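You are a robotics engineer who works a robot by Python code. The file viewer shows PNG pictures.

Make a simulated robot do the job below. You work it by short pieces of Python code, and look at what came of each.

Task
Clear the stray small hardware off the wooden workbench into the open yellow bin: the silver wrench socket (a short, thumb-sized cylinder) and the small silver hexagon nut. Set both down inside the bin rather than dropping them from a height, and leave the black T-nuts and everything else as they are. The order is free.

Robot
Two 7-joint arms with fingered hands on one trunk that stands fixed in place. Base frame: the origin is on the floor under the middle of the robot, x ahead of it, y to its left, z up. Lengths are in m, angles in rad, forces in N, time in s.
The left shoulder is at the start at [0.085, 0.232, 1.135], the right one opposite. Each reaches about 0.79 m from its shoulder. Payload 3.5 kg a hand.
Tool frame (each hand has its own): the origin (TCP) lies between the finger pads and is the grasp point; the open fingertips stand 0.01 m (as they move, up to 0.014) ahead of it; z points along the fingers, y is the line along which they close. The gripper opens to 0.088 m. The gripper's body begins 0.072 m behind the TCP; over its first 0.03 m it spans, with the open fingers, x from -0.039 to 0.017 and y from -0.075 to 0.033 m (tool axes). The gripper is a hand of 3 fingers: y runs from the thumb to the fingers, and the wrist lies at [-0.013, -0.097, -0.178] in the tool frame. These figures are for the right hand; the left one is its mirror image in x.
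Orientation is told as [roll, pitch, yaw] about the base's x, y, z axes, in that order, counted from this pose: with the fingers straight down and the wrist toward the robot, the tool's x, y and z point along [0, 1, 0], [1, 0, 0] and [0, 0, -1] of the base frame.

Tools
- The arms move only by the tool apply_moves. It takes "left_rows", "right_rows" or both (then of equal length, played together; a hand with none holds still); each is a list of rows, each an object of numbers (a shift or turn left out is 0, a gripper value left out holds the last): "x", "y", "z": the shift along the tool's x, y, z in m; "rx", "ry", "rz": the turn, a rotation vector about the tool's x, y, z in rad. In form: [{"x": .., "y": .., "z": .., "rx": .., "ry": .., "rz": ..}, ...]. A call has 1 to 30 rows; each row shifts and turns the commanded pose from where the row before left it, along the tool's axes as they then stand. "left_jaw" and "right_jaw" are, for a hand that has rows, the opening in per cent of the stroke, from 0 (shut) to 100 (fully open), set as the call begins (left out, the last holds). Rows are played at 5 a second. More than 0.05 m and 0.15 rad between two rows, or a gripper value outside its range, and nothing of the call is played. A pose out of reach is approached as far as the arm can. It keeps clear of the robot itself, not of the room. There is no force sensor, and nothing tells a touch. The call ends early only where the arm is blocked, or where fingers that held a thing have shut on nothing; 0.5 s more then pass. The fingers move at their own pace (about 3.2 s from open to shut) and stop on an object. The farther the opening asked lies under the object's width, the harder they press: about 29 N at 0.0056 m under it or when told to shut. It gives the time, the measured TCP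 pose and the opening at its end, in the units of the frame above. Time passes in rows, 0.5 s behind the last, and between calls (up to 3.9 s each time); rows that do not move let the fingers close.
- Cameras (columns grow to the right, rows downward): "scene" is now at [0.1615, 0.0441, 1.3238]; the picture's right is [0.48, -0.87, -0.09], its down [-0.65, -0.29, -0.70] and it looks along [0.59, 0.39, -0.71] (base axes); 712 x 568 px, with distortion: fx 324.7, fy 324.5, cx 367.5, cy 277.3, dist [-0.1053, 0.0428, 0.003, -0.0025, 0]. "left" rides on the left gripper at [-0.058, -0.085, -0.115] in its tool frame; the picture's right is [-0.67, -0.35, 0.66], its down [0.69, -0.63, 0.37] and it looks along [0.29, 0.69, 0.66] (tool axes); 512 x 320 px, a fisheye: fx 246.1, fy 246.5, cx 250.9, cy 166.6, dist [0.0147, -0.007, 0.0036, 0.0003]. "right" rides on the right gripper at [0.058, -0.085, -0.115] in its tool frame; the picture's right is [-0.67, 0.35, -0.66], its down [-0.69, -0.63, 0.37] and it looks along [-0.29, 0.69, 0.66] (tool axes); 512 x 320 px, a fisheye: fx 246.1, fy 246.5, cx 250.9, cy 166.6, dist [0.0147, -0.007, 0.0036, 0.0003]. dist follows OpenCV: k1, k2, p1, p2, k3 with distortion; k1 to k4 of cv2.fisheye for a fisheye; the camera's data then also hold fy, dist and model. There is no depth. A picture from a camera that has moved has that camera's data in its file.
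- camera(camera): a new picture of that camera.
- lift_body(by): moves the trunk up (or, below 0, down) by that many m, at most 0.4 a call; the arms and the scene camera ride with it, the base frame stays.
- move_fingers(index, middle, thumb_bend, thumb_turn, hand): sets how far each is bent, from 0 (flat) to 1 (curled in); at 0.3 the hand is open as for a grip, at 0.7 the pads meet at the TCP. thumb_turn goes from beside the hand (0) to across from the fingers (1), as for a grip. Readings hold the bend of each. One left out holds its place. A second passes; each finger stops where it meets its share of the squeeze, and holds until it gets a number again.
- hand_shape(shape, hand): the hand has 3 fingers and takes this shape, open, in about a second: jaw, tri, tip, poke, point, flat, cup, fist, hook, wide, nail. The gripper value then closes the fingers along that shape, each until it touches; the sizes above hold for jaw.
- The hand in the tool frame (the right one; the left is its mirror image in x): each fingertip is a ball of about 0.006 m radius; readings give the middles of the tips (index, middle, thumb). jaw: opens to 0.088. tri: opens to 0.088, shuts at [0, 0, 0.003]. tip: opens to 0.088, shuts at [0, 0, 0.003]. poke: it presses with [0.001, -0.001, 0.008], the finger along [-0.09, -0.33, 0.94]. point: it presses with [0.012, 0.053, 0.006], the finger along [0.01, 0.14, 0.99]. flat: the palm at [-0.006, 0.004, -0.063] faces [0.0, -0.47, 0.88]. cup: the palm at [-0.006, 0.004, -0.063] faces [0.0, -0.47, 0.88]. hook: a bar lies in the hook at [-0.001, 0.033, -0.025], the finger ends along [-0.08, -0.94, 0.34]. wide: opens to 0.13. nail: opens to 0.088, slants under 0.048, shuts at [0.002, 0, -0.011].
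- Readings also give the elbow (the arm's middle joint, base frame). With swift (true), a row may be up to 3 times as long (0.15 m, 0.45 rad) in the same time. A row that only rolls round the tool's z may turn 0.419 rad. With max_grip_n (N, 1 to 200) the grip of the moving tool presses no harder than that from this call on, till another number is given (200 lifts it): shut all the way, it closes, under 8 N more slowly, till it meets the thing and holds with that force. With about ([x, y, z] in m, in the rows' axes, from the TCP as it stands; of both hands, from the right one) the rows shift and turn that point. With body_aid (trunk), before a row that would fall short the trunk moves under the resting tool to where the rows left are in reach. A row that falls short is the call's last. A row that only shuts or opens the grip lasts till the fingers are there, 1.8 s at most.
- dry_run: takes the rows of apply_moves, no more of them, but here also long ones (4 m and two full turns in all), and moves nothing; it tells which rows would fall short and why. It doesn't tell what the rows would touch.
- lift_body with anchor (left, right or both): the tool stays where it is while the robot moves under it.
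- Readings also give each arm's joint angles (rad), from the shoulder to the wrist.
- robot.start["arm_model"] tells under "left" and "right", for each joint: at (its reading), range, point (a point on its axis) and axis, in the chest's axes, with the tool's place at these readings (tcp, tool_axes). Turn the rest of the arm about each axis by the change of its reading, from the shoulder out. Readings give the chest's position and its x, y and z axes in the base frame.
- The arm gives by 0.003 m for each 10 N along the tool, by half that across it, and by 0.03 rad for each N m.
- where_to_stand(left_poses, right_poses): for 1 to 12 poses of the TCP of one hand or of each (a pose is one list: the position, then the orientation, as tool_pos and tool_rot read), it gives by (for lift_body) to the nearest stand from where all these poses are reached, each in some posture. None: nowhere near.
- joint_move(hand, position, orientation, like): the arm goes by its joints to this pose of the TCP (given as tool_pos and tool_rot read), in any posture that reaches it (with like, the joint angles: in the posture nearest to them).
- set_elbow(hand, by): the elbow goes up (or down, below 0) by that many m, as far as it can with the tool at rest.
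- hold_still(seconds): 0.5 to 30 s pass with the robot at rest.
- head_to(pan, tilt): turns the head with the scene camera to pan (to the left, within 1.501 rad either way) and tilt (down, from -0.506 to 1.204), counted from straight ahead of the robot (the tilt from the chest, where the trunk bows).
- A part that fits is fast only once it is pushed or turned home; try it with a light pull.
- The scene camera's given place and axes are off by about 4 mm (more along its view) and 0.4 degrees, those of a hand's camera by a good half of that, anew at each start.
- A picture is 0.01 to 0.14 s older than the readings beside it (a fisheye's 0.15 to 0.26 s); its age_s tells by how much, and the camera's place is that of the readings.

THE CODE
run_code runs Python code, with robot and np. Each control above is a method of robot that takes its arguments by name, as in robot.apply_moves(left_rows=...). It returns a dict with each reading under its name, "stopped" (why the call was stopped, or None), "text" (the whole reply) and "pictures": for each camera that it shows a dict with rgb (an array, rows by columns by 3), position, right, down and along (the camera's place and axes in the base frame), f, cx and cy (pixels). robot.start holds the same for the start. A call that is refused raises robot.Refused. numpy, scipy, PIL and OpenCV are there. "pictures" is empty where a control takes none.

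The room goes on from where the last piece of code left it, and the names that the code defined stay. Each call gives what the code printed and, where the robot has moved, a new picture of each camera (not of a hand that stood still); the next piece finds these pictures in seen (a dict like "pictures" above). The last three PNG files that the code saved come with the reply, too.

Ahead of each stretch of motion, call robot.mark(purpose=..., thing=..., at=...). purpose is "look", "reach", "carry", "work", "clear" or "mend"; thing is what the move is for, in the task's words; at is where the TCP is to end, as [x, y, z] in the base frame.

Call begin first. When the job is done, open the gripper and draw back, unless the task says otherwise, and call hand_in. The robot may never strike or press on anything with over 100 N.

Request:
begin()

```text
The code runs in /workdir/runs/start0.
time_s: 0.0
left_tool_pos: [0.3695, 0.3428, 1.2968]
left_tool_rot: [-0.001, 0.001, 0.001]
left_opening: 0.0879
left_shape: jaw
left_bend: [0.3, 0.3, 0.3, 0.97]
left_fingertips: [[-0.0049, 0.0494, 0.0026], [0.0096, 0.0504, 0.0029], [0.0003, -0.0495, 0.0008]]
left_joint angles: [1.944, 1.714, -0.649, 1.819, 2.826, -2.534, 1.698]
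left_elbow: [0.1594, 0.4995, 1.254]
right_tool_pos: [0.4985, -0.0809, 1.2244]
right_tool_rot: [0.0, 0.002, -0.001]
right_opening: 0.0876
right_shape: jaw
right_bend: [0.3, 0.3, 0.3, 0.97]
right_fingertips: [[0.0054, 0.0488, 0.0014], [-0.0094, 0.0496, 0.0038], [0.0005, -0.0499, 0.0012]]
right_joint angles: [2.309, 1.016, -1.339, 1.689, -2.135, 1.913, -2.566]
right_elbow: [0.2951, -0.3494, 1.3198]
trunk travel left (down, up): [-0.197, 0.257]
chest position: [0.027, 0.0008, 1.119]
chest axes: [[0.9841, -0.0004, -0.1774], [0.0002, 1.0, -0.0009], [0.1774, 0.0009, 0.9841]]
head pan, tilt: [0.508, 0.639]
at 0 s; pictures: scene, right, left
```

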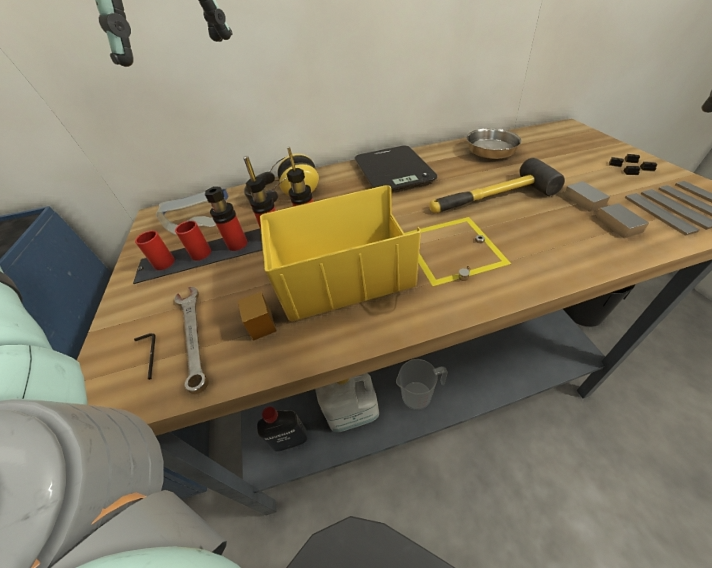

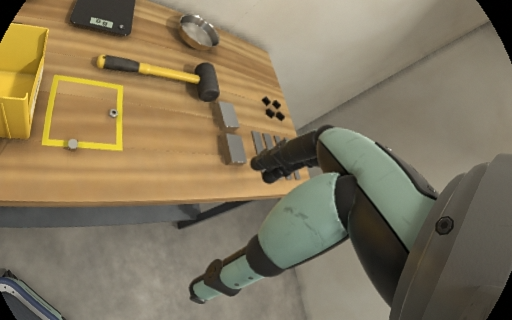

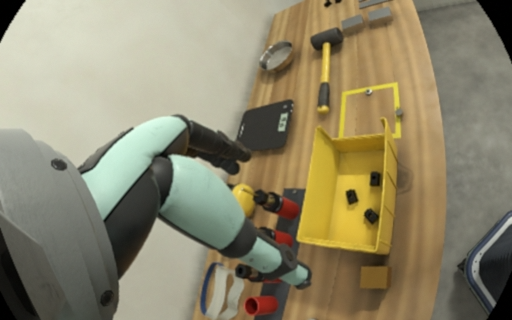

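```python
from PIL import Image
import cv2
S=robot.start
print(S.keys())
for k,p in S['pictures'].items():
    print(k,{a:(b if a!='rgb' else b.shape) for a,b in p.items()})
print(S['arm_model'])
def crop(p,box,s,name):
    im=Image.fromarray(p['rgb']).crop(box); im=im.resize((im.width*s,im.height*s),Image.BICUBIC); im.save(name)
crop(S['pictures']['scene'],(400,200,530,300),8,'a.png')
crop(S['pictures']['right'],(20,60,150,170),8,'b.png')
crop(S['pictures']['left'],(280,70,430,270),6,'c.png')
```

```text
dict_keys(['stopped', 'text', 'time_s', 'left_tool_pos', 'left_tool_rot', 'left_opening', 'left_shape', 'left_bend', 'left_fingertips', 'left_joint angles', 'left_elbow', 'right_tool_pos', 'right_tool_rot', 'right_opening', 'right_shape', 'right_bend', 'right_fingertips', 'right_joint angles', 'right_elbow', 'trunk travel left (down, up)', 'chest position', 'chest axes', 'head pan, tilt', 'pictures', 'arm_model'])
scene {'position': array([0.1615, 0.0441, 1.3238]), 'right': array([ 0.4786, -0.8739, -0.0855]), 'down': array([-0.6547, -0.2903, -0.6979]), 'along': array([ 0.5851,  0.39  , -0.7111]), 'f': 324.7, 'cx': 367.5, 'cy': 277.3, 'fy': 324.5, 'dist': array([-0.1053,  0.0428,  0.003 , -0.0025,  0.    ]), 'model': 'radial', 'age_s': 0.11, 'rgb': (568, 712, 3)}
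right {'position': array([ 0.4142, -0.0222,  1.3387]), 'right': array([ 0.3499, -0.6699,  0.655 ]), 'down': array([-0.6305, -0.6854, -0.3642]), 'along': array([ 0.6928, -0.2856, -0.6621]), 'f': 246.1, 'cx': 250.9, 'cy': 166.6, 'fy': 246.5, 'dist': array([ 0.0147, -0.007 ,  0.0036,  0.0003]), 'model': 'fisheye', 'age_s': 0.195, 'rgb': (320, 512, 3)}
left {'position': array([0.2856, 0.2863, 1.4125]), 'right': array([-0.3476, -0.6715, -0.6544]), 'down': array([-0.631 ,  0.6838, -0.3665]), 'along': array([ 0.6936,  0.2855, -0.6614]), 'f': 246.1, 'cx': 250.9, 'cy': 166.6, 'fy': 246.5, 'dist': array([ 0.0147, -0.007 ,  0.0036,  0.0003]), 'model': 'fisheye', 'age_s': 0.163, 'rgb': (320, 512, 3)}
{'left': {'at': [1.9443, 1.71304, -0.64874, 1.81846, 2.82551, -2.53352, 1.69821], 'range': [[-1.15192, 2.96706], [-0.40143, 2.56563], [-2.56563, 2.56563], [0.03491, 2.51327], [-2.86234, 2.86234], [-2.86234, 2.86234], [-3.00197, 3.00197]], 'point': [[0.0366, 0.172, 0.0009], [0.055, 0.2313, 0.027], [0.0681, 0.315, 0.0584], [0.1063, 0.4994, 0.1574], [0.1322, 0.4686, 0.2445], [0.1748, 0.3538, 0.3955], [0.2152, 0.3538, 0.3583]], 'axis': [[0.001, -0.9551, -0.2964], [-0.3674, -0.276, 0.8882], [-0.1451, -0.9263, -0.3479], [0.954, -0.0377, -0.2974], [-0.2188, 0.5907, -0.7767], [-0.9498, 0.1095, -0.2931], [-0.7357, -0.0003, 0.6773]], 'slides': [False, False, False, False, False, False, False], 'tcp': [0.3021, 0.3412, 0.238], 'tool_axes': [[-0.0005, 1.0, -0.0001], [0.9837, 0.0005, 0.1799], [0.1799, 0.0, -0.9837]]}, 'right': {'at': [2.30837, 1.01578, -1.33902, 1.68983, -2.13436, 1.91375, -2.56651], 'range': [[-1.15192, 2.96706], [-0.40143, 2.56563], [-2.56563, 2.56563], [0.03491, 2.51327], [-2.86234, 2.86234], [-2.86234, 2.86234], [-3.00197, 3.00197]], 'point': [[0.0366, -0.1741, 0.0006], [0.0513,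 -0.2316, 0.0324], [0.1016, -0.2748, 0.0938], [0.228, -0.3501, 0.2475], [0.2678, -0.2757, 0.2933], [0.3162, -0.0952, 0.3466], [0.3566, -0.0951, 0.3093]], 'axis': [[-0.0007, -0.9556, 0.2946], [0.6746, -0.2179, -0.7053], [0.5565, -0.4775, 0.6799], [-0.768, 0.0166, 0.6403], [0.2487, 0.929, 0.2741], [0.0476, 0.7276, -0.6844], [0.7347, 0.0013, -0.6784]], 'slides': [False, False, False, False, False, False, False], 'tcp': [0.4432, -0.0822, 0.1889], 'tool_axes': [[-0.0006, 1.0, 0.0014], [0.9839, 0.0003, 0.1785], [0.1785, 0.0015, -0.9839]]}}
at 0 s; pictures: a.png, b.png, c.png
```

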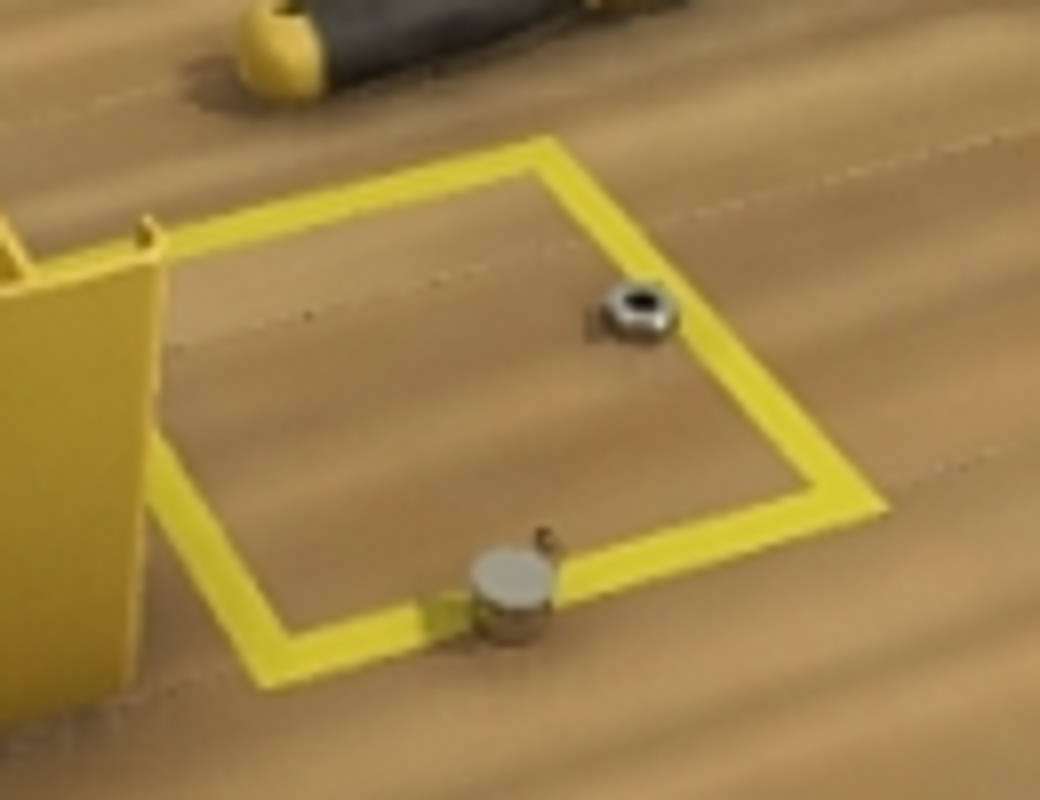

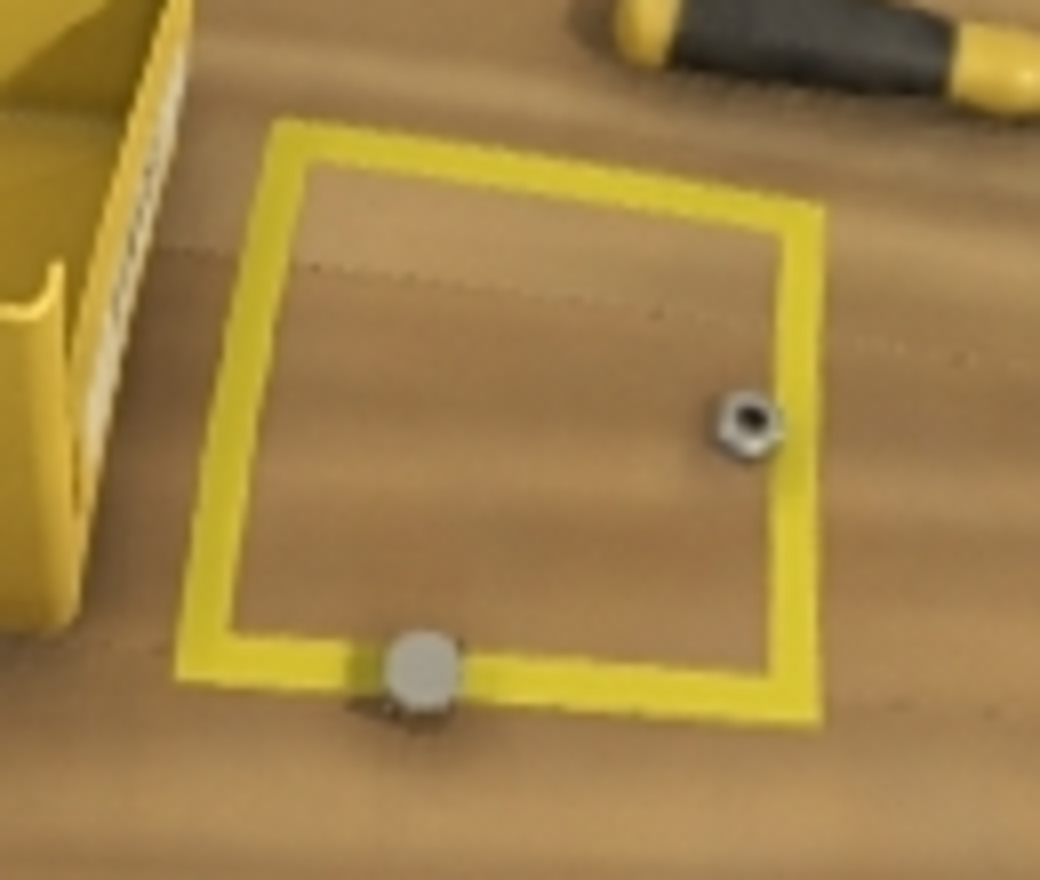

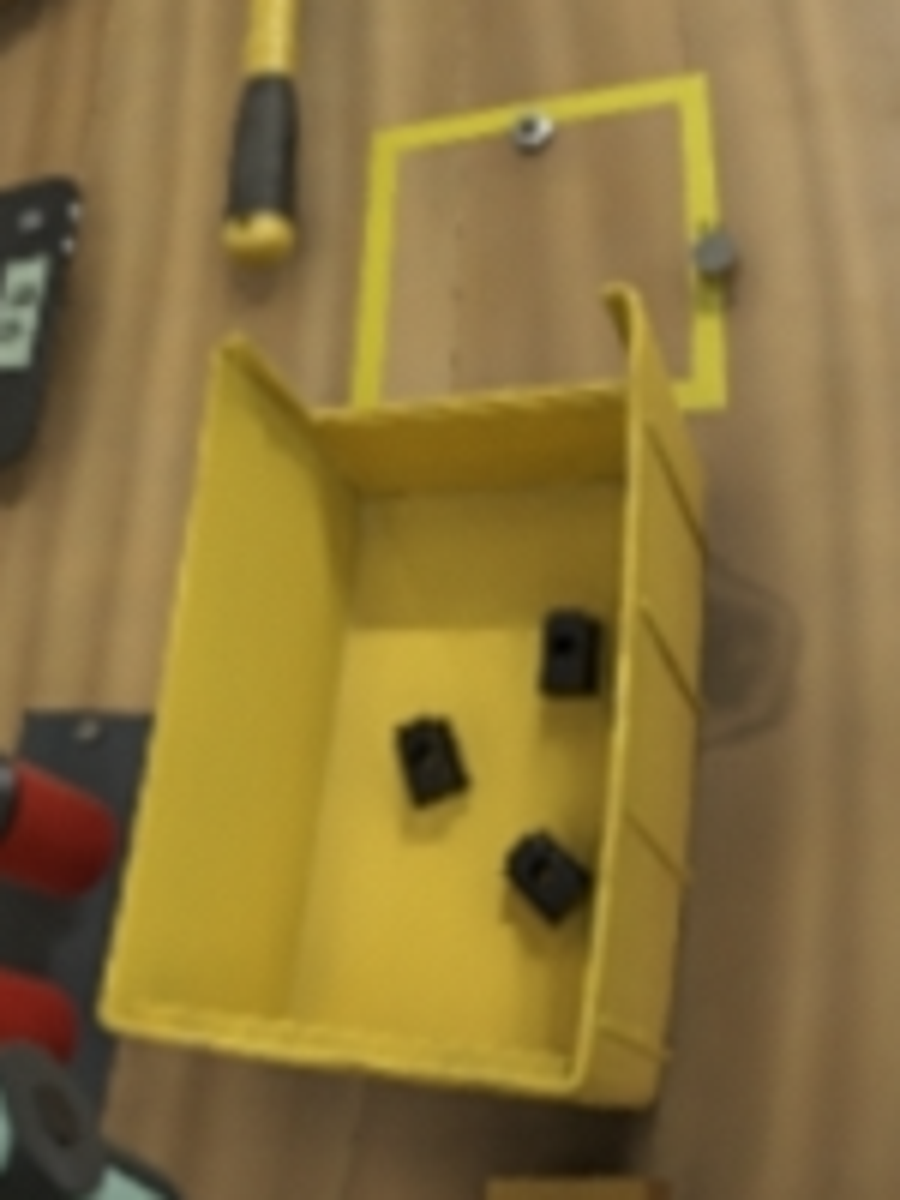

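```python
from scipy.spatial.transform import Rotation as Rot
def K(p): return np.array([[p['f'],0,p['cx']],[0,p['fy'],p['cy']],[0,0,1.]])
def Rc(p): return np.stack([p['right'],p['down'],p['along']],1)
def ray(p,uv):
    a=np.array([[uv]],float)
    if p['model']=='fisheye': n=cv2.fisheye.undistortPoints(a,K(p),np.array(p['dist'],float))[0,0]
    else: n=cv2.undistortPointsIter(a,K(p),np.array(p['dist'],float),None,None,(3,100,1e-9))[0,0]
    d=Rc(p)@np.array([n[0],n[1],1]); return np.array(p['position']),d/np.linalg.norm(d)
def proj(p,X):
    X=np.atleast_2d(np.array(X,float)); c=(X-p['position'])@np.linalg.inv(Rc(p)).T
    if p['model']=='fisheye': return cv2.fisheye.projectPoints(c[:,None,:],np.zeros(3),np.zeros(3),K(p),np.array(p['dist'],float))[0][:,0]
    return cv2.projectPoints(c,np.zeros(3),np.zeros(3),K(p),np.array(p['dist'],float))[0][:,0]
def tri(obs):
    A=np.zeros((3,3));b=np.zeros(3);rs=[ray(p,uv) for p,uv in obs]
    for o,d in rs:
        M=np.eye(3)-np.outer(d,d);A+=M;b+=M@o
    X=np.linalg.solve(A,b)
    return X.round(4),[round(float(np.linalg.norm(np.cross(X-o,d))),4) for o,d in rs]
def onz(p,uv,z):
    o,d=ray(p,uv); return (o+d*(z-o[2])/d[2]).round(4)
P=S['pictures'];ps,pr,pl=P['scene'],P['right'],P['left']
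def cp(box,s): return lambda u,v:(box[0]+u/s-.5,box[1]+v/s-.5)
a=cp((400,200),8);b=cp((20,60),8);c=cp((280,70),6)
pts={'tapeNR':[(ps,a(890,510)),(pr,b(822,725)),(pl,c(706,72))],
'tapeFR':[(ps,a(553,135)),(pr,b(828,203)),(pl,c(374,133))],
'tapeNL':[(ps,a(264,690)),(pr,b(176,680)),(pl,c(726,408))],
'socktop':[(ps,a(512,576)),(pr,b(423,671)),(pl,c(715,252))],
'nuttop':[(ps,a(642,301)),(pr,b(752,418)),(pl,c(531,127))],
'binNRtop':[(ps,a(148,218)),(pr,b(57,265)),(pl,c(607,291))],
'binNLtop':[(ps,(266,270)),(pl,c(578,1088))],
'binFLtop':[(ps,(260.5,215)),(pl,c(104,1022))],
'binFRtop':[(ps,(389,185.5)),(pl,c(225,340))],
}
for k,o in pts.items(): print(k,tri(o))
crop(ps,(240,170,440,335),5,'a.png')
crop(pr,(0,0,130,170),6,'b.png')
crop(ps,(420,100,712,280),4,'c.png')
```

```text
tapeNR (array([0.6482, 0.0451, 0.9054]), [0.0042, 0.0043, 0.005])
tapeFR (array([0.7614, 0.1575, 0.905 ]), [0.004, 0.0036, 0.0047])
tapeNL (array([0.5362, 0.1572, 0.9049]), [0.0033, 0.0038, 0.0044])
socktop (array([0.5772, 0.1155, 0.9195]), [0.0039, 0.0042, 0.0049])
nuttop (array([0.6894, 0.1154, 0.9138]), [0.0042, 0.0038, 0.0049])
binNRtop (array([0.5303, 0.1848, 1.0286]), [0.0035, 0.003, 0.0043])
binNLtop (array([0.3632, 0.3407, 1.028 ]), [0.0029, 0.0029])
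binFLtop (array([0.466 , 0.4445, 1.0271]), [0.0039, 0.0039])
binFRtop (array([0.6267, 0.2803, 1.029 ]), [0.0041, 0.0041])
at 0 s; pictures: a.png, b.png, c.png
```

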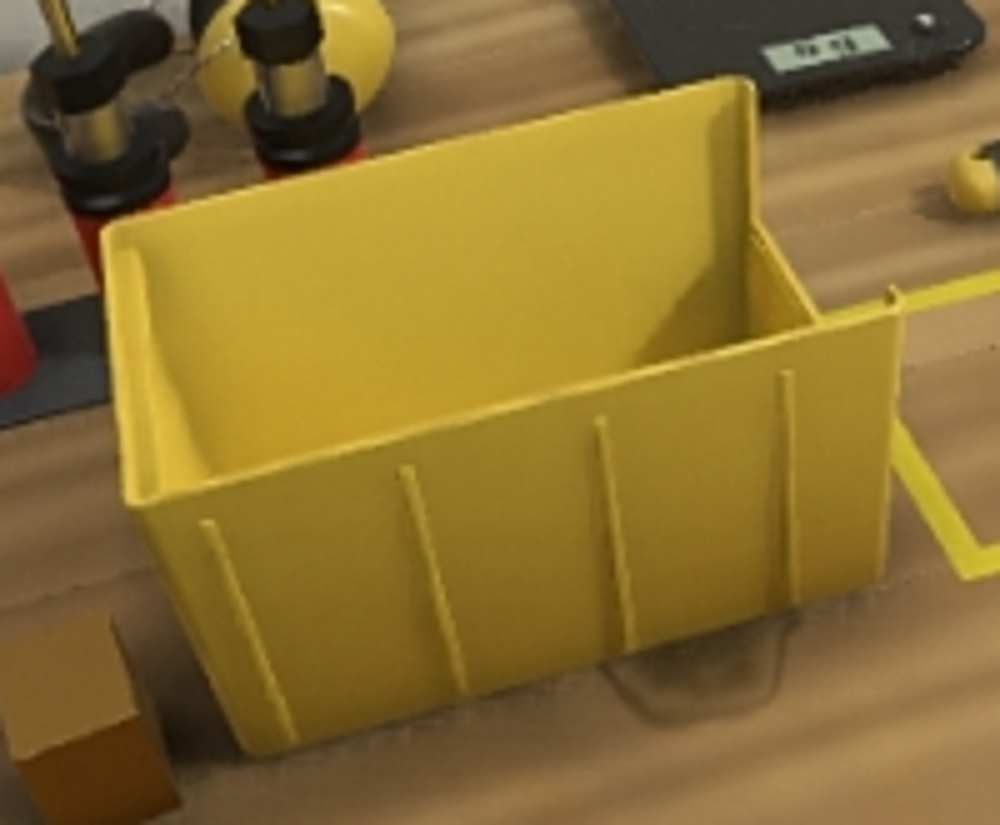

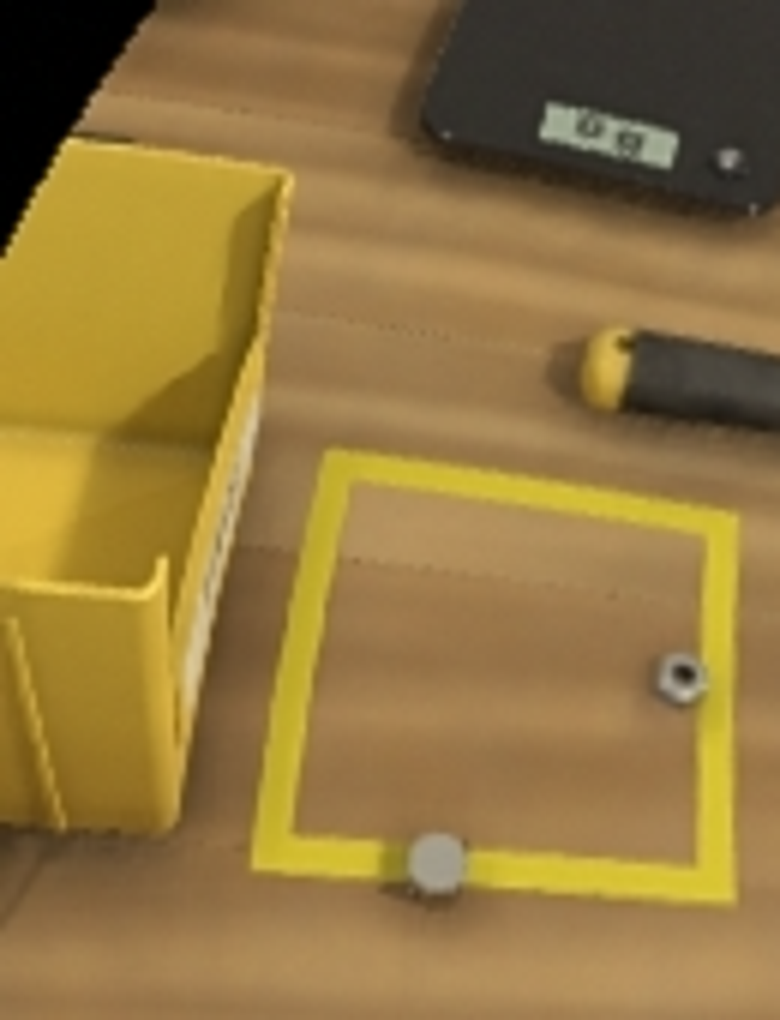

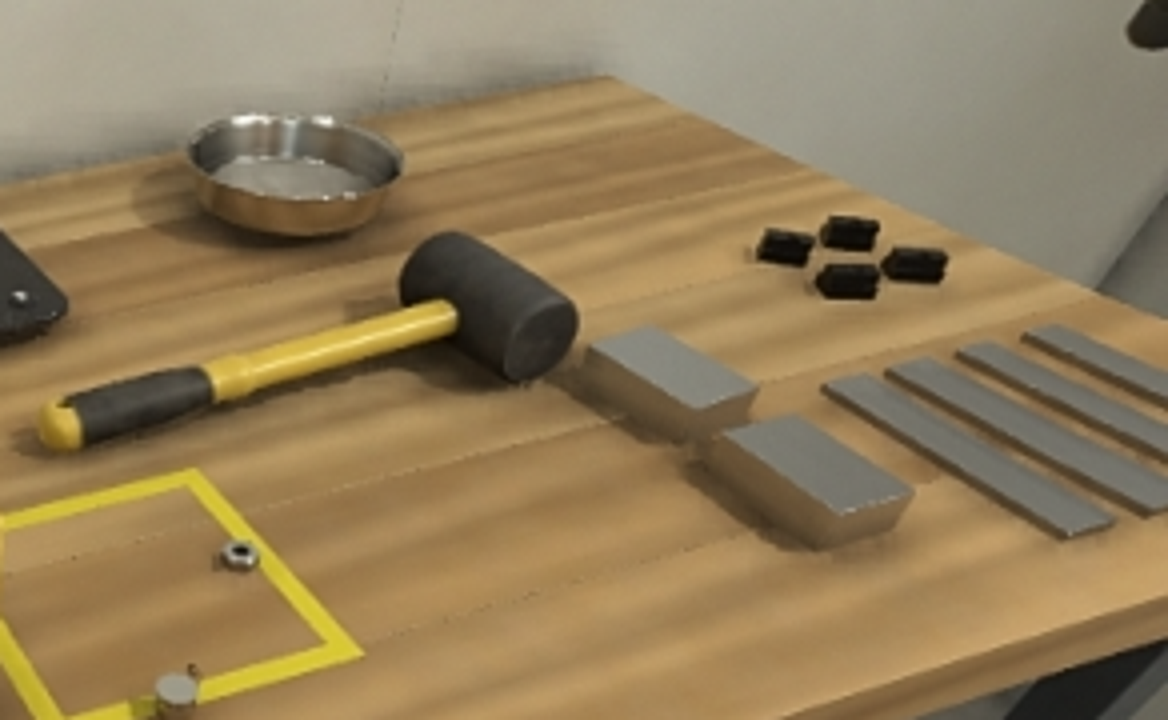

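```python
U=np.array([1,-1,0])/2**.5;V=np.array([1,1,0])/2**.5
def uv(X): return np.round([X@U,X@V,X[2]],4)
def XY(u,v,z): return U*u+V*v+np.array([0,0,z])
for k,o in pts.items(): print(k,uv(tri(o)[0]), uv(onz(pl,o[-1][1],tri(o)[0][2])))
for n,q,z in [('T1',c(570,652),.918),('T2',c(430,760),.918),('T3',c(548,876),.918),('floorFR',c(360,494),.908),('floorNR',c(622,474),.908),('floorFL',c(286,1015),.908)]:
    print(n,uv(onz(pl,q,z)))
print('front lip',uv(tri([(ps,cp((240,170),5)(752,222)),(pl,c(312,415))])[0]))
R0=np.array([[0,1,0],[1,0,0],[0,0,-1.]]).T
def RR(rpy): return Rot.from_euler('xyz',rpy).as_matrix()@R0
def rows_from(p0,R_0,poses):
    rows=[];p=np.array(p0,float);R=R_0
    for q,Q in poses:
        d=R.T@(np.array(q)-p);r=Rot.from_matrix(R.T@Q).as_rotvec()
        rows.append(dict(zip(['x','y','z','rx','ry','rz'],map(float,[*d,*r]))));p=np.array(q,float);R=Q
    return rows
d=np.radians
for ys in (15,30):
    seq=[([.577,.1155,1.06],RR([0,0,d(ys)])),([.577,.1155,.918],RR([0,0,d(ys)])),([.577,.1155,1.07],RR([0,0,d(ys)])),(XY(.185,.59,1.07),RR([0,0,d(-45)])),(XY(.185,.59,.92),RR([0,0,d(-45)])),(XY(.185,.59,1.07),RR([0,0,d(-45)])),([.689,.1155,1.03],RR([0,0,d(-15)])),([.689,.1155,.905],RR([0,0,d(-15)]))]
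    print(robot.dry_run(left_rows=rows_from(S['left_tool_pos'],RR(S['left_tool_rot']),seq))['text'])
```

```text
tapeNR [0.4265 0.4902 0.9054] [0.4325 0.4929 0.9054]
tapeFR [0.427  0.6498 0.905 ] [0.433  0.6527 0.905 ]
tapeNL [0.268  0.4903 0.9049] [0.2722 0.493  0.9049]
socktop [0.3265 0.4898 0.9195] [0.3316 0.4926 0.9195]
nuttop [0.4059 0.5691 0.9138] [0.4119 0.5718 0.9138]
binNRtop [0.2443 0.5057 1.0286] [0.249  0.5078 1.0286]
binNLtop [0.0159 0.4977 1.028 ] [0.0187 0.4987 1.028 ]
binFLtop [0.0152 0.6438 1.0271] [0.019  0.6453 1.0271]
binFRtop [0.2449 0.6413 1.029 ] [0.2498 0.6431 1.029 ]
T1 [0.174  0.5471 0.918 ]
T2 [0.1339 0.5966 0.918 ]
T3 [0.094  0.5468 0.918 ]
floorFR [0.2464 0.6433 0.908 ]
floorNR [0.2467 0.5334 0.908 ]
floorFL [0.0378 0.6421 0.908 ]
front lip [0.2421 0.633  0.9741]
every row is in reach
left fingertips at the last pose, as now bent (base frame): [[0.734, 0.097, 0.905], [0.738, 0.111, 0.904], [0.639, 0.128, 0.906]]
every row is in reach
left fingertips at the last pose, as now bent (base frame): [[0.734, 0.097, 0.905], [0.738, 0.111, 0.904], [0.639, 0.128, 0.906]]
at 0 s; pictures: scene
```

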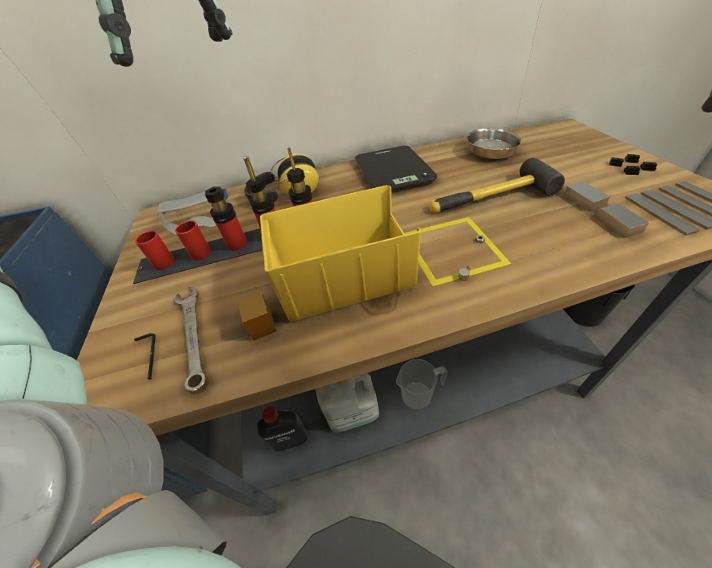

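```python
AM=S['arm_model']['left']
def fk(q,st):
    R=np.eye(3);t=np.zeros(3);Pn=[];An=[]
    for i in range(7):
        p=np.array(AM['point'][i]);ax=np.array(AM['axis'][i]);ax/=np.linalg.norm(ax)
        Pn.append(R@p+t);An.append(R@ax)
        Ri=Rot.from_rotvec(ax*(q[i]-AM['at'][i])).as_matrix()
        t=R@(p-Ri@p)+t;R=R@Ri
    C=np.array(st['chest axes']).T;c0=np.array(st['chest position'])
    return C@(R@np.array(AM['tcp'])+t)+c0,C@R@np.array(AM['tool_axes']).T,np.array(Pn)@C.T+c0,np.array(An)@C.T
q0=np.array(S['left_joint angles']);print(fk(q0,S)[:3])
def sim(q,st,p1,R1,n=40):
    p0,R_0,_,_=fk(q,st);rv=Rot.from_matrix(R1@R_0.T).as_rotvec();q=q.copy()
    for s in np.linspace(0,1,n)[1:]:
        pt=p0+(np.array(p1)-p0)*s;Rt=Rot.from_rotvec(rv*s).as_matrix()@R_0
        for _ in range(5):
            p,R,Pn,An=fk(q,st);J=np.vstack([np.cross(An,p-Pn).T,An.T])
            e=np.r_[pt-p,Rot.from_matrix(Rt@R.T).as_rotvec()]
            q+=J.T@np.linalg.solve(J@J.T+1e-5*np.eye(6),e)
    return q
q=q0
for p1,R1 in seq:
    q=sim(q,S,p1,R1);p,R,Pn,An=fk(q,S);print(q.round(2),'elbow',uv(Pn[3]),'wrist',uv(Pn[5]))
for n,o in {'tool1':[(ps,(289,148.5)),(pl,(229,185))],'block':[(ps,(261,293)),(pl,(361,267))]}.items(): print(n,uv(tri(o)[0]),tri(o)[1])
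crop(pl,(160,130,340,320),5,'a.png')
```

```text
(array([0.36642413, 0.3423739 , 1.2991228 ]), array([[-6.66251686e-04,  9.99974458e-01,  2.05182592e-03],
       [ 1.00000040e+00,  6.22848950e-04, -1.77790532e-04],
       [-1.30848280e-04,  2.05156702e-03, -9.99974927e-01]]), array([[0.06321212, 0.17278617, 1.11323805],
       [0.08596279, 0.23210394, 1.13559993],
       [0.10435941, 0.31585034, 1.1640859 ],
       [0.15937768, 0.5003947 , 1.25453119],
       [0.20035622, 0.46966788, 1.33565861],
       [0.26917186, 0.35499362, 1.47674677],
       [0.30230924, 0.35498989, 1.43295538]]))
[ 1.75  0.81 -1.1   1.64  1.92 -2.33  2.46] elbow [0.0248 0.4957 1.1789] wrist [0.289  0.3994 1.2378]
[ 1.46  0.73 -1.15  1.7   1.54 -2.13  2.44] elbow [0.0197 0.4993 1.0877] wrist [0.289  0.3994 1.0958]
[ 1.77  0.81 -1.1   1.63  1.95 -2.34  2.46] elbow [0.0252 0.4944 1.185 ] wrist [0.289  0.3994 1.2478]
[ 1.09  1.13 -0.24  1.63  2.14 -1.91  0.44] elbow [-0.1334  0.5249  1.082 ] wrist [0.0881 0.6026 1.2478]
[ 0.74  0.95 -0.16  1.7   1.8  -1.69  0.21] elbow [-0.152   0.493   0.9841] wrist [0.0881 0.6026 1.0978]
[ 1.09  1.13 -0.24  1.63  2.13 -1.91  0.44] elbow [-0.1333  0.5249  1.082 ] wrist [0.0881 0.6026 1.2478]
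[ 1.49  0.58 -0.61  1.14  1.4  -1.71  0.91] elbow [0.0563 0.4803 1.0944] wrist [0.3153 0.5314 1.2078]
[ 1.28  0.54 -0.68  1.16  1.2  -1.45  0.83] elbow [0.0393 0.4733 1.0277] wrist [0.3153 0.5314 1.0828]
tool1 [0.0967 0.8108 1.0679] [0.0111, 0.0111]
block [-0.0139  0.5404  0.9474] [0.0035, 0.0035]
at 0 s; pictures: a.png
```

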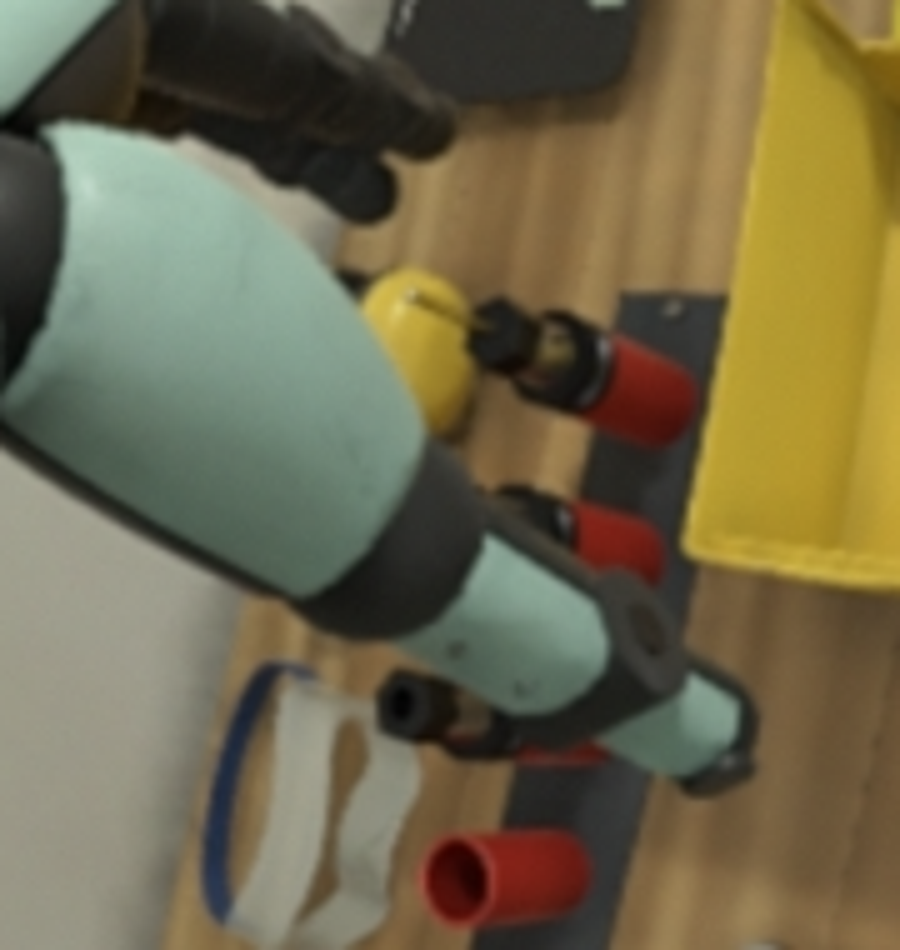

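```python
from scipy.interpolate import PchipInterpolator
cmd={'p':np.array(S['left_tool_pos']),'R':RR(S['left_tool_rot'])}
def path(ctrl,R1,step=.035,rstep=.11,rot_span=(0,1),nmin=2):
    # Bezier from the commanded pose through control points, eased at both ends
    C=np.array([cmd['p']]+[np.array(x,float) for x in ctrl]);t=np.linspace(0,1,400)
    from scipy.special import comb
    m=len(C)-1;B=sum(comb(m,i)*np.outer(t**i*(1-t)**(m-i),C[i]) for i in range(m+1))
    L=np.r_[0,np.cumsum(np.linalg.norm(np.diff(B,axis=0),axis=1))]+t*1e-9
    rv=Rot.from_matrix(R1@cmd['R'].T).as_rotvec()
    for n in range(nmin,31):
        s=np.linspace(0,1,n+1);s=.35*s+.65*(3*s**2-2*s**3)
        f=np.clip((s-rot_span[0])/(rot_span[1]-rot_span[0]),0,1)
        if np.diff(s).max()*L[-1]<=step and np.diff(f).max()*np.linalg.norm(rv)<=rstep: break
    return [(np.array([np.interp(si*L[-1],L,B[:,k]) for k in range(3)]),Rot.from_rotvec(rv*fi).as_matrix()@cmd['R']) for si,fi in zip(s[1:],f[1:])]
def show(r):
    print('stopped',r['stopped'])
    for k in ['time_s','left_tool_pos','left_tool_rot','left_opening','left_bend','left_fingertips','left_joint angles','left_elbow','chest position']: print(k,r.get(k))
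    Pn=fk(np.array(r['left_joint angles']),r)[2];print('uv elbow',uv(Pn[3]),'wrist',uv(Pn[5]),'tcp',uv(np.array(r['left_tool_pos'])),'cmd',cmd['p'].round(4))
def play(poses,**kw):
    global last
    last=robot.apply_moves(left_rows=rows_from(cmd['p'],cmd['R'],poses),**kw)
    cmd['p'],cmd['R']=np.array(poses[-1][0],float),poses[-1][1]
    show(last);return last
Rs=RR([0,0,d(22)])
robot.mark(purpose='reach',thing='silver wrench socket',at=[.577,.1155,.919])
r1=play(path([[.56,.125,1.14],[.577,.1155,1.02]],Rs),left_jaw=45)
print(r1['text'])
```

```text
stopped None
time_s 4.0
left_tool_pos [0.577, 0.1154, 1.0209]
left_tool_rot [0.0, 0.002, 0.377]
left_opening 0.0397
left_bend [0.52, 0.52, 0.52, 1.0]
left_fingertips [[-0.0052, 0.0263, 0.0032], [0.0087, 0.0266, 0.0025], [-0.0001, -0.0262, 0.0021]]
left_joint angles [1.649, 0.838, -1.089, 1.737, 1.758, -2.159, 2.278]
left_elbow [0.3672, 0.3509, 1.1508]
chest position [0.0273, 0.0005, 1.1183]
uv elbow [0.0108 0.5053 1.153 ] wrist [0.2746 0.4022 1.2013] tcp [0.3264 0.4896 1.0209] cmd [0.577  0.1155 1.02  ]
time_s: 4.0
left_tool_pos: [0.577, 0.1154, 1.0209]
left_tool_rot: [0.0, 0.002, 0.377]
left_opening: 0.0397
left_shape: jaw
left_bend: [0.52, 0.52, 0.52, 1.0]
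left_fingertips: [[-0.0052, 0.0263, 0.0032], [0.0087, 0.0266, 0.0025], [-0.0001, -0.0262, 0.0021]]
left_joint angles: [1.649, 0.838, -1.089, 1.737, 1.758, -2.159, 2.278]
left_elbow: [0.3672, 0.3509, 1.1508]
right_tool_pos: [0.4986, -0.0812, 1.2239]
right_tool_rot: [0.0, 0.002, -0.001]
right_opening: 0.0878
right_shape: jaw
right_bend: [0.3, 0.3, 0.3, 0.97]
right_fingertips: [[0.0054, 0.0488, 0.0014], [-0.0094, 0.0496, 0.0038], [0.0005, -0.0499, 0.0012]]
right_joint angles: [2.313, 1.016, -1.34, 1.689, -2.133, 1.918, -2.567]
right_elbow: [0.2939, -0.3495, 1.3235]
left joints allow a turn about the tool's z of: [2.618, -1.222]
trunk travel left (down, up): [-0.197, 0.257]
chest position: [0.0273, 0.0005, 1.1183]
chest axes: [[0.9839, 0.0, -0.1788], [0.0, 1.0, -0.0001], [0.1788, 0.0001, 0.9839]]
head pan, tilt: [0.508, 0.639]
at 4 s; pictures: scene, left
```

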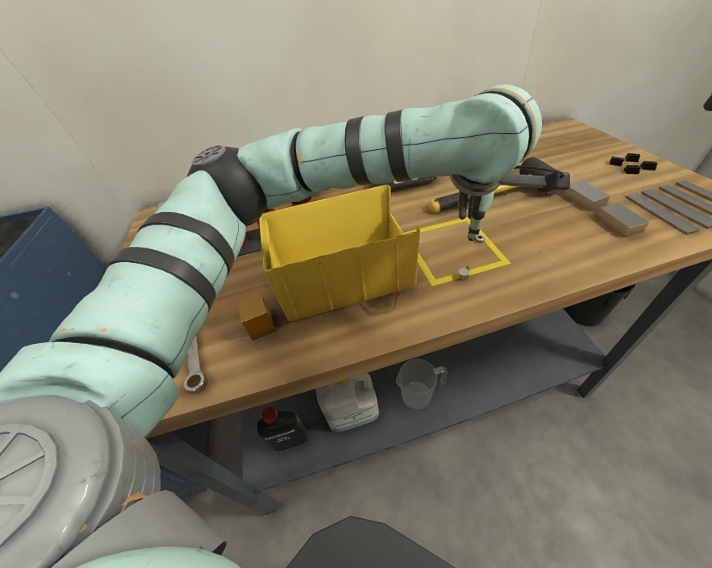

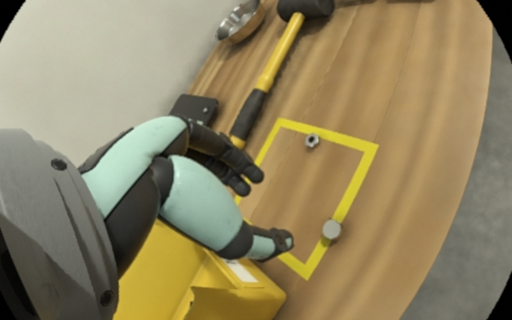

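```python
from PIL import ImageDraw
def avg(cam,n=4):
    ps_=[robot.camera(camera=cam)['pictures'][cam] for _ in range(n)]
    p=dict(ps_[-1]);p['rgb']=np.mean([x['rgb'] for x in ps_],0).round().astype(np.uint8);return p
l1=seen['left'];s1=seen['scene']
def cropm(p,box,s,name,marks=[]):
    im=Image.fromarray(p['rgb']).crop(box); im=im.resize((im.width*s,im.height*s),Image.BICUBIC);D=ImageDraw.Draw(im)
    if len(marks):
        for u,v in proj(p,marks):
            x=(u+.5-box[0])*s;y=(v+.5-box[1])*s;D.ellipse((x-2,y-2,x+2,y+2),fill='red')
    im.save(name)
def tips(r): return np.array(r['left_tool_pos'])+np.array(r['left_fingertips'])@RR(r['left_tool_rot']).T
cropm(l1,(220,105,390,290),6,'a.png',list(tips(r1))+[[.5772,.1155,.9195]])
cropm(s1,(400,200,530,300),8,'b.png',tips(r1))
cropm(l1,(296,126,328,158),24,'c.png')
print({k:v for k,v in l1.items() if k!='rgb'})
print({k:v for k,v in s1.items() if k!='rgb'})
```

```text
{'position': array([0.5204, 0.0299, 1.1351]), 'right': array([-0.0784, -0.7513, -0.6554]), 'down': array([-0.8381,  0.4056, -0.3647]), 'along': array([ 0.5399,  0.5207, -0.6614]), 'f': 246.1, 'cx': 250.9, 'cy': 166.6, 'fy': 246.5, 'dist': array([ 0.0147, -0.007 ,  0.0036,  0.0003]), 'model': 'fisheye', 'age_s': 0.164}
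{'position': array([0.163 , 0.0429, 1.3232]), 'right': array([ 0.4786, -0.8737, -0.0869]), 'down': array([-0.6557, -0.2898, -0.6972]), 'along': array([ 0.584 ,  0.3907, -0.7116]), 'f': 324.7, 'cx': 367.5, 'cy': 277.3, 'fy': 324.5, 'dist': array([-0.1053,  0.0428,  0.003 , -0.0025,  0.    ]), 'model': 'radial', 'age_s': 0.111}
at 4 s; pictures: a.png, b.png, c.png
```

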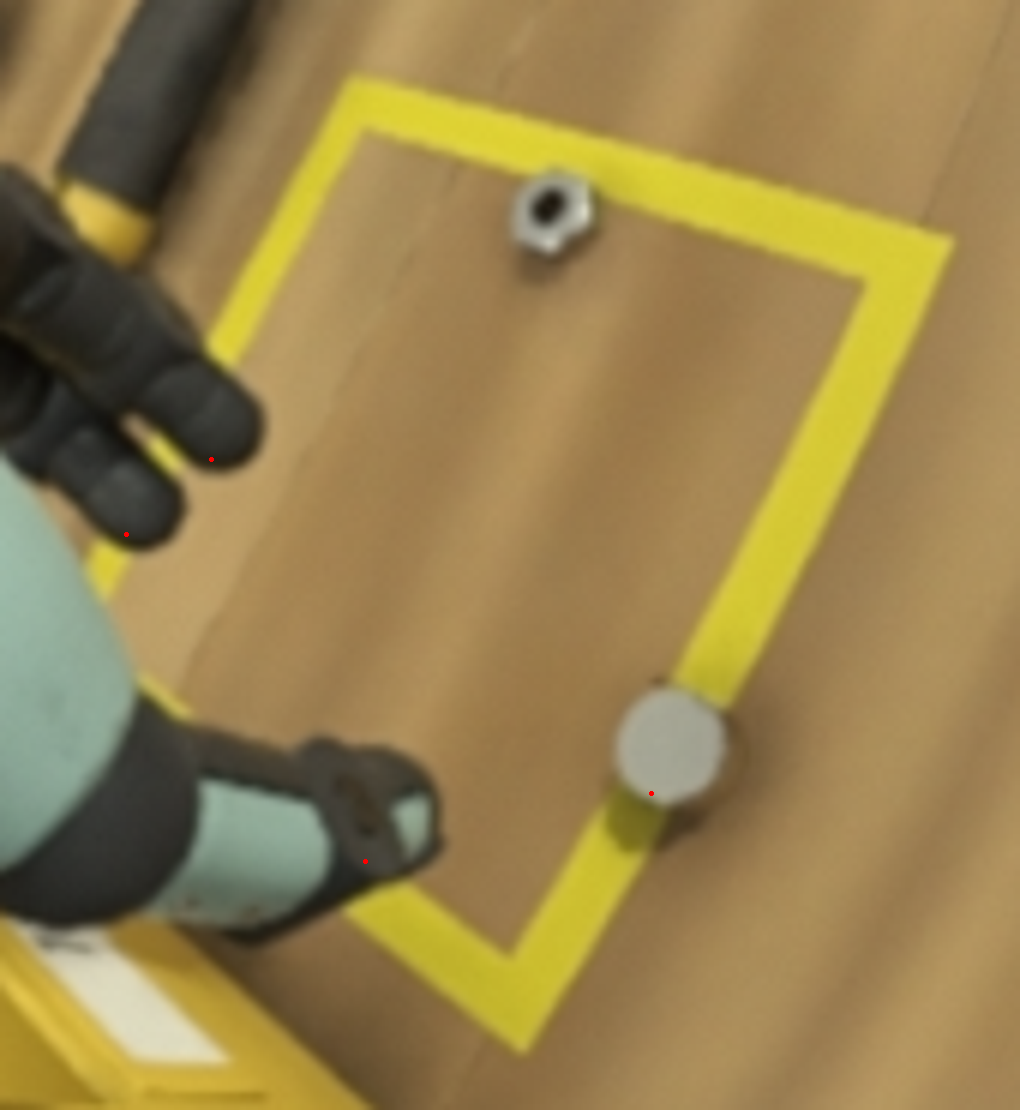

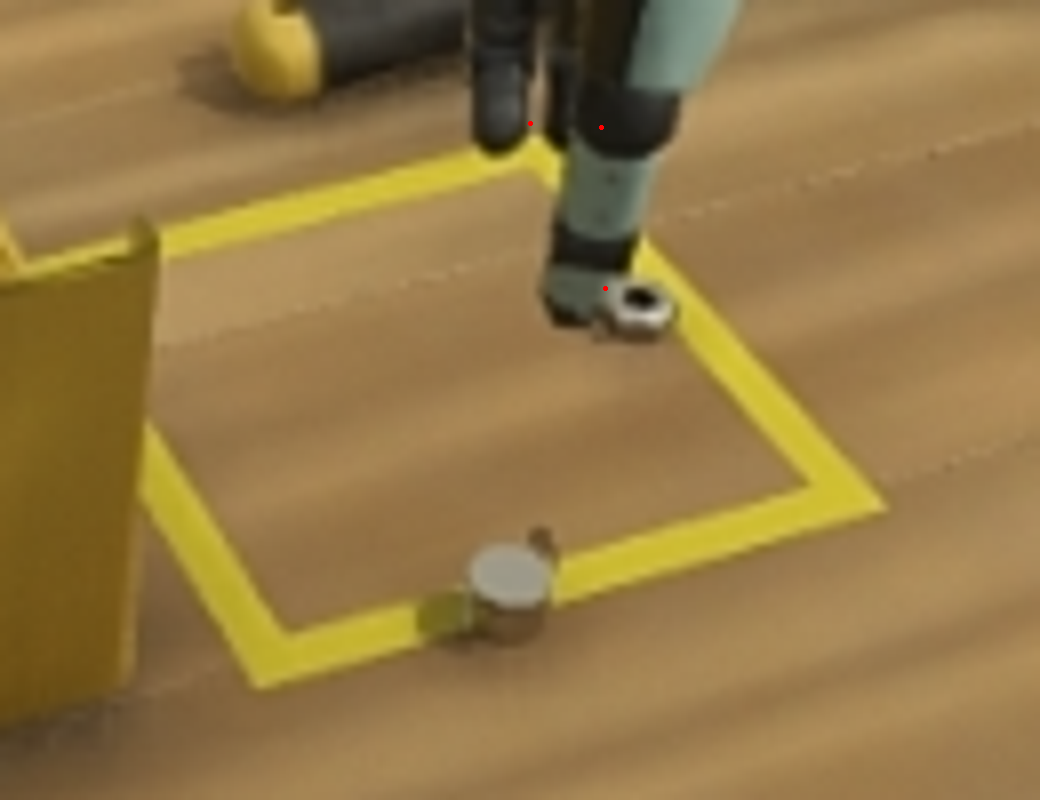

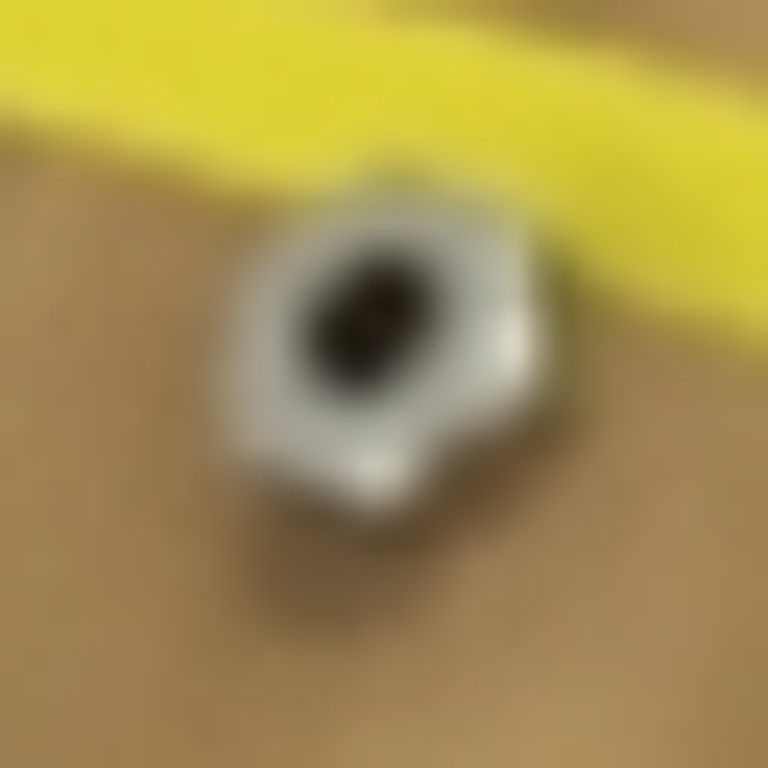

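```python
from scipy.optimize import least_squares
shots={'s0':('scene',ps),'r0':('right',pr),'l0':('left',pl),'l1':('left',l1),'s1':('scene',s1)}
nm={id(ps):'s0',id(pr):'r0',id(pl):'l0'}
OBS=[(k,nm[id(p)],q) for k,o in pts.items() for p,q in o]
e=cp((220,105),6)
OBS+=[('tapeNR','l1',e(956,239)),('tapeFR','l1',e(352,73)),('tapeNL','l1',e(524,1056)),('socktop','l1',e(670,745)),('nuttop','l1',cp((296,126),24)(371,320)),
('tapeFL','r0',b(275,118)),
('iNR','l1',e(866,281)),('iFR','l1',e(364,127)),('iNL','l1',e(510,957)),
('iNR','s0',a(814,486)),('iFR','s0',a(533,174)),('iNL','s0',a(290,637)),
('iNR','r0',b(768,676)),('iFR','r0',b(781,234)),('iNL','r0',b(231,630)),
('iNR','l0',c(680,101)),('iFR','l0',c(398,151))]
T=tips(r1)
KN=[(T[0],'l1',e(214,422)),(T[1],'l1',e(136,502)),(T[2],'l1',e(381,812)),(T[1],'s1',a(500,127)),(T[2],'s1',a(574,295))]
def corr(p,x):
    q=dict(p);R=Rc(p);q['position']=np.array(p['position'])+R@x[:3];R=R@Rot.from_rotvec(x[3:]).as_matrix()
    q['right'],q['down'],q['along']=R.T;return q
cams=['scene','left','right']
def BA():
    global CAL,PT
    names=sorted({o[0] for o in OBS});sn=list(shots)
    X0=[]
    for n in names:
        o=[(shots[s][1],q) for k,s,q in OBS if k==n]
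        X0.append(tri(o)[0] if len(o)>1 else onz(o[0][0],o[0][1],.905))
    x0=np.r_[np.zeros(18+6*len(sn)),np.ravel(X0),.905]
    def res(x):
        cal=x[:18].reshape(3,6);sh=x[18:18+6*len(sn)].reshape(-1,6);X=x[18+6*len(sn):-1].reshape(-1,3)
        pp={s:corr(shots[s][1],cal[cams.index(shots[s][0])]+sh[i]) for i,s in enumerate(sn)}
        r=[(cal/np.array([[.004,.004,.006]+[.007]*3,[.0025]*3+[.004]*3,[.0025]*3+[.004]*3])).ravel(),(sh/np.array([.0004]*3+[.001]*3)).ravel()]
        for k,s,q in OBS: r.append((proj(pp[s],X[names.index(k)])[0]-q)/(.8 if k.startswith('bin') else .35))
        for Xk,s,q in KN: r.append((proj(pp[s],Xk)[0]-q)/(1. if s[0]=='l' else .6))
        r.append([(X[i,2]-x[-1])/.0002 for i,n in enumerate(names) if n.startswith('tape') or n[0]=='i'])
        return np.concatenate(r)
    o=least_squares(res,x0,x_scale=.001);x=o.x;sd=np.sqrt(np.diag(np.linalg.inv(o.jac.T@o.jac)))
    CAL=dict(zip(cams,x[:18].reshape(3,6)));PT=dict(zip(names,x[18+6*len(sn):-1].reshape(-1,3)))
    print('chi2',2*o.cost,'dof',len(o.fun)-len(x),'bench z',x[-1],sd[-1]);print({k:v.round(4) for k,v in CAL.items()})
    for (n,X),s_ in zip(PT.items(),sd[18+6*len(sn):-1].reshape(-1,3)): print(n,X.round(4),uv(X),s_.round(4))
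BA()
def ortho(p,cx,cy,z,half,res,name=None):
    n=int(2*half/res);g=(np.arange(n)+.5)*res-half
    Y,X=np.meshgrid(cy-g,cx-g);q=proj(p,np.c_[X.ravel(),Y.ravel(),np.full(X.size,z)]).reshape(n,n,2).astype(np.float32)
    im=cv2.remap(p['rgb'],q[...,0],q[...,1],cv2.INTER_CUBIC)
    if name: Image.fromarray(im).save(name)
    return im
N=PT['nuttop'];Sx=PT['socktop']
Image.fromarray(np.vstack([np.hstack([ortho(corr(p,CAL[k]),*Q,.02,.0001) for k,p in [('left',l1),('right',pr),('scene',ps)]]) for Q in (N,Sx)])).save('a.png')
```

```text
chi2 20.422152850341362 dof 59 bench z 0.9006314130037852 0.0013646287428250707
{'scene': array([ 0.0021, -0.    , -0.0057,  0.0001,  0.0027,  0.0044]), 'left': array([-0.0012,  0.0038, -0.0019, -0.0004,  0.0021,  0.0017]), 'right': array([ 0.0015, -0.0023,  0.0009,  0.0009,  0.0024,  0.0009])}
binFLtop [0.4658 0.4458 1.0265] [0.0142 0.6446 1.0265] [0.0027 0.0027 0.0039]
binFRtop [0.6304 0.2802 1.025 ] [0.2476 0.6439 1.025 ] [0.0037 0.0017 0.0032]
binNLtop [0.3623 0.3421 1.0267] [0.0143 0.4981 1.0267] [0.0017 0.0017 0.003 ]
binNRtop [0.5331 0.1846 1.0259] [0.2464 0.5075 1.0259] [0.0015 0.0012 0.002 ]
iFR [0.7478 0.1562 0.9006] [0.4183 0.6393 0.9006] [0.0013 0.001  0.0014]
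iNL [0.5565 0.1569 0.9006] [0.2826 0.5045 0.9006] [0.0008 0.001  0.0014]
iNR [0.6519 0.0611 0.9007] [0.4177 0.5042 0.9007] [0.0009 0.0008 0.0014]
nuttop [0.6942 0.1139 0.9091] [0.4103 0.5714 0.9091] [0.0014 0.001  0.0018]
socktop [0.5809 0.1143 0.9143] [0.3299 0.4916 0.9143] [0.0008 0.0009 0.0015]
tapeFL [0.6525 0.2703 0.9006] [0.2703 0.6526 0.9006] [0.0013 0.0017 0.0014]
tapeFR [0.7665 0.1563 0.9006] [0.4315 0.6525 0.9006] [0.0013 0.001  0.0014]
tapeNL [0.5386 0.1568 0.9006] [0.27   0.4917 0.9006] [0.0007 0.001  0.0014]
tapeNR [0.6518 0.0429 0.9006] [0.4305 0.4913 0.9006] [0.0009 0.0008 0.0014]
at 4 s; pictures: a.png
```

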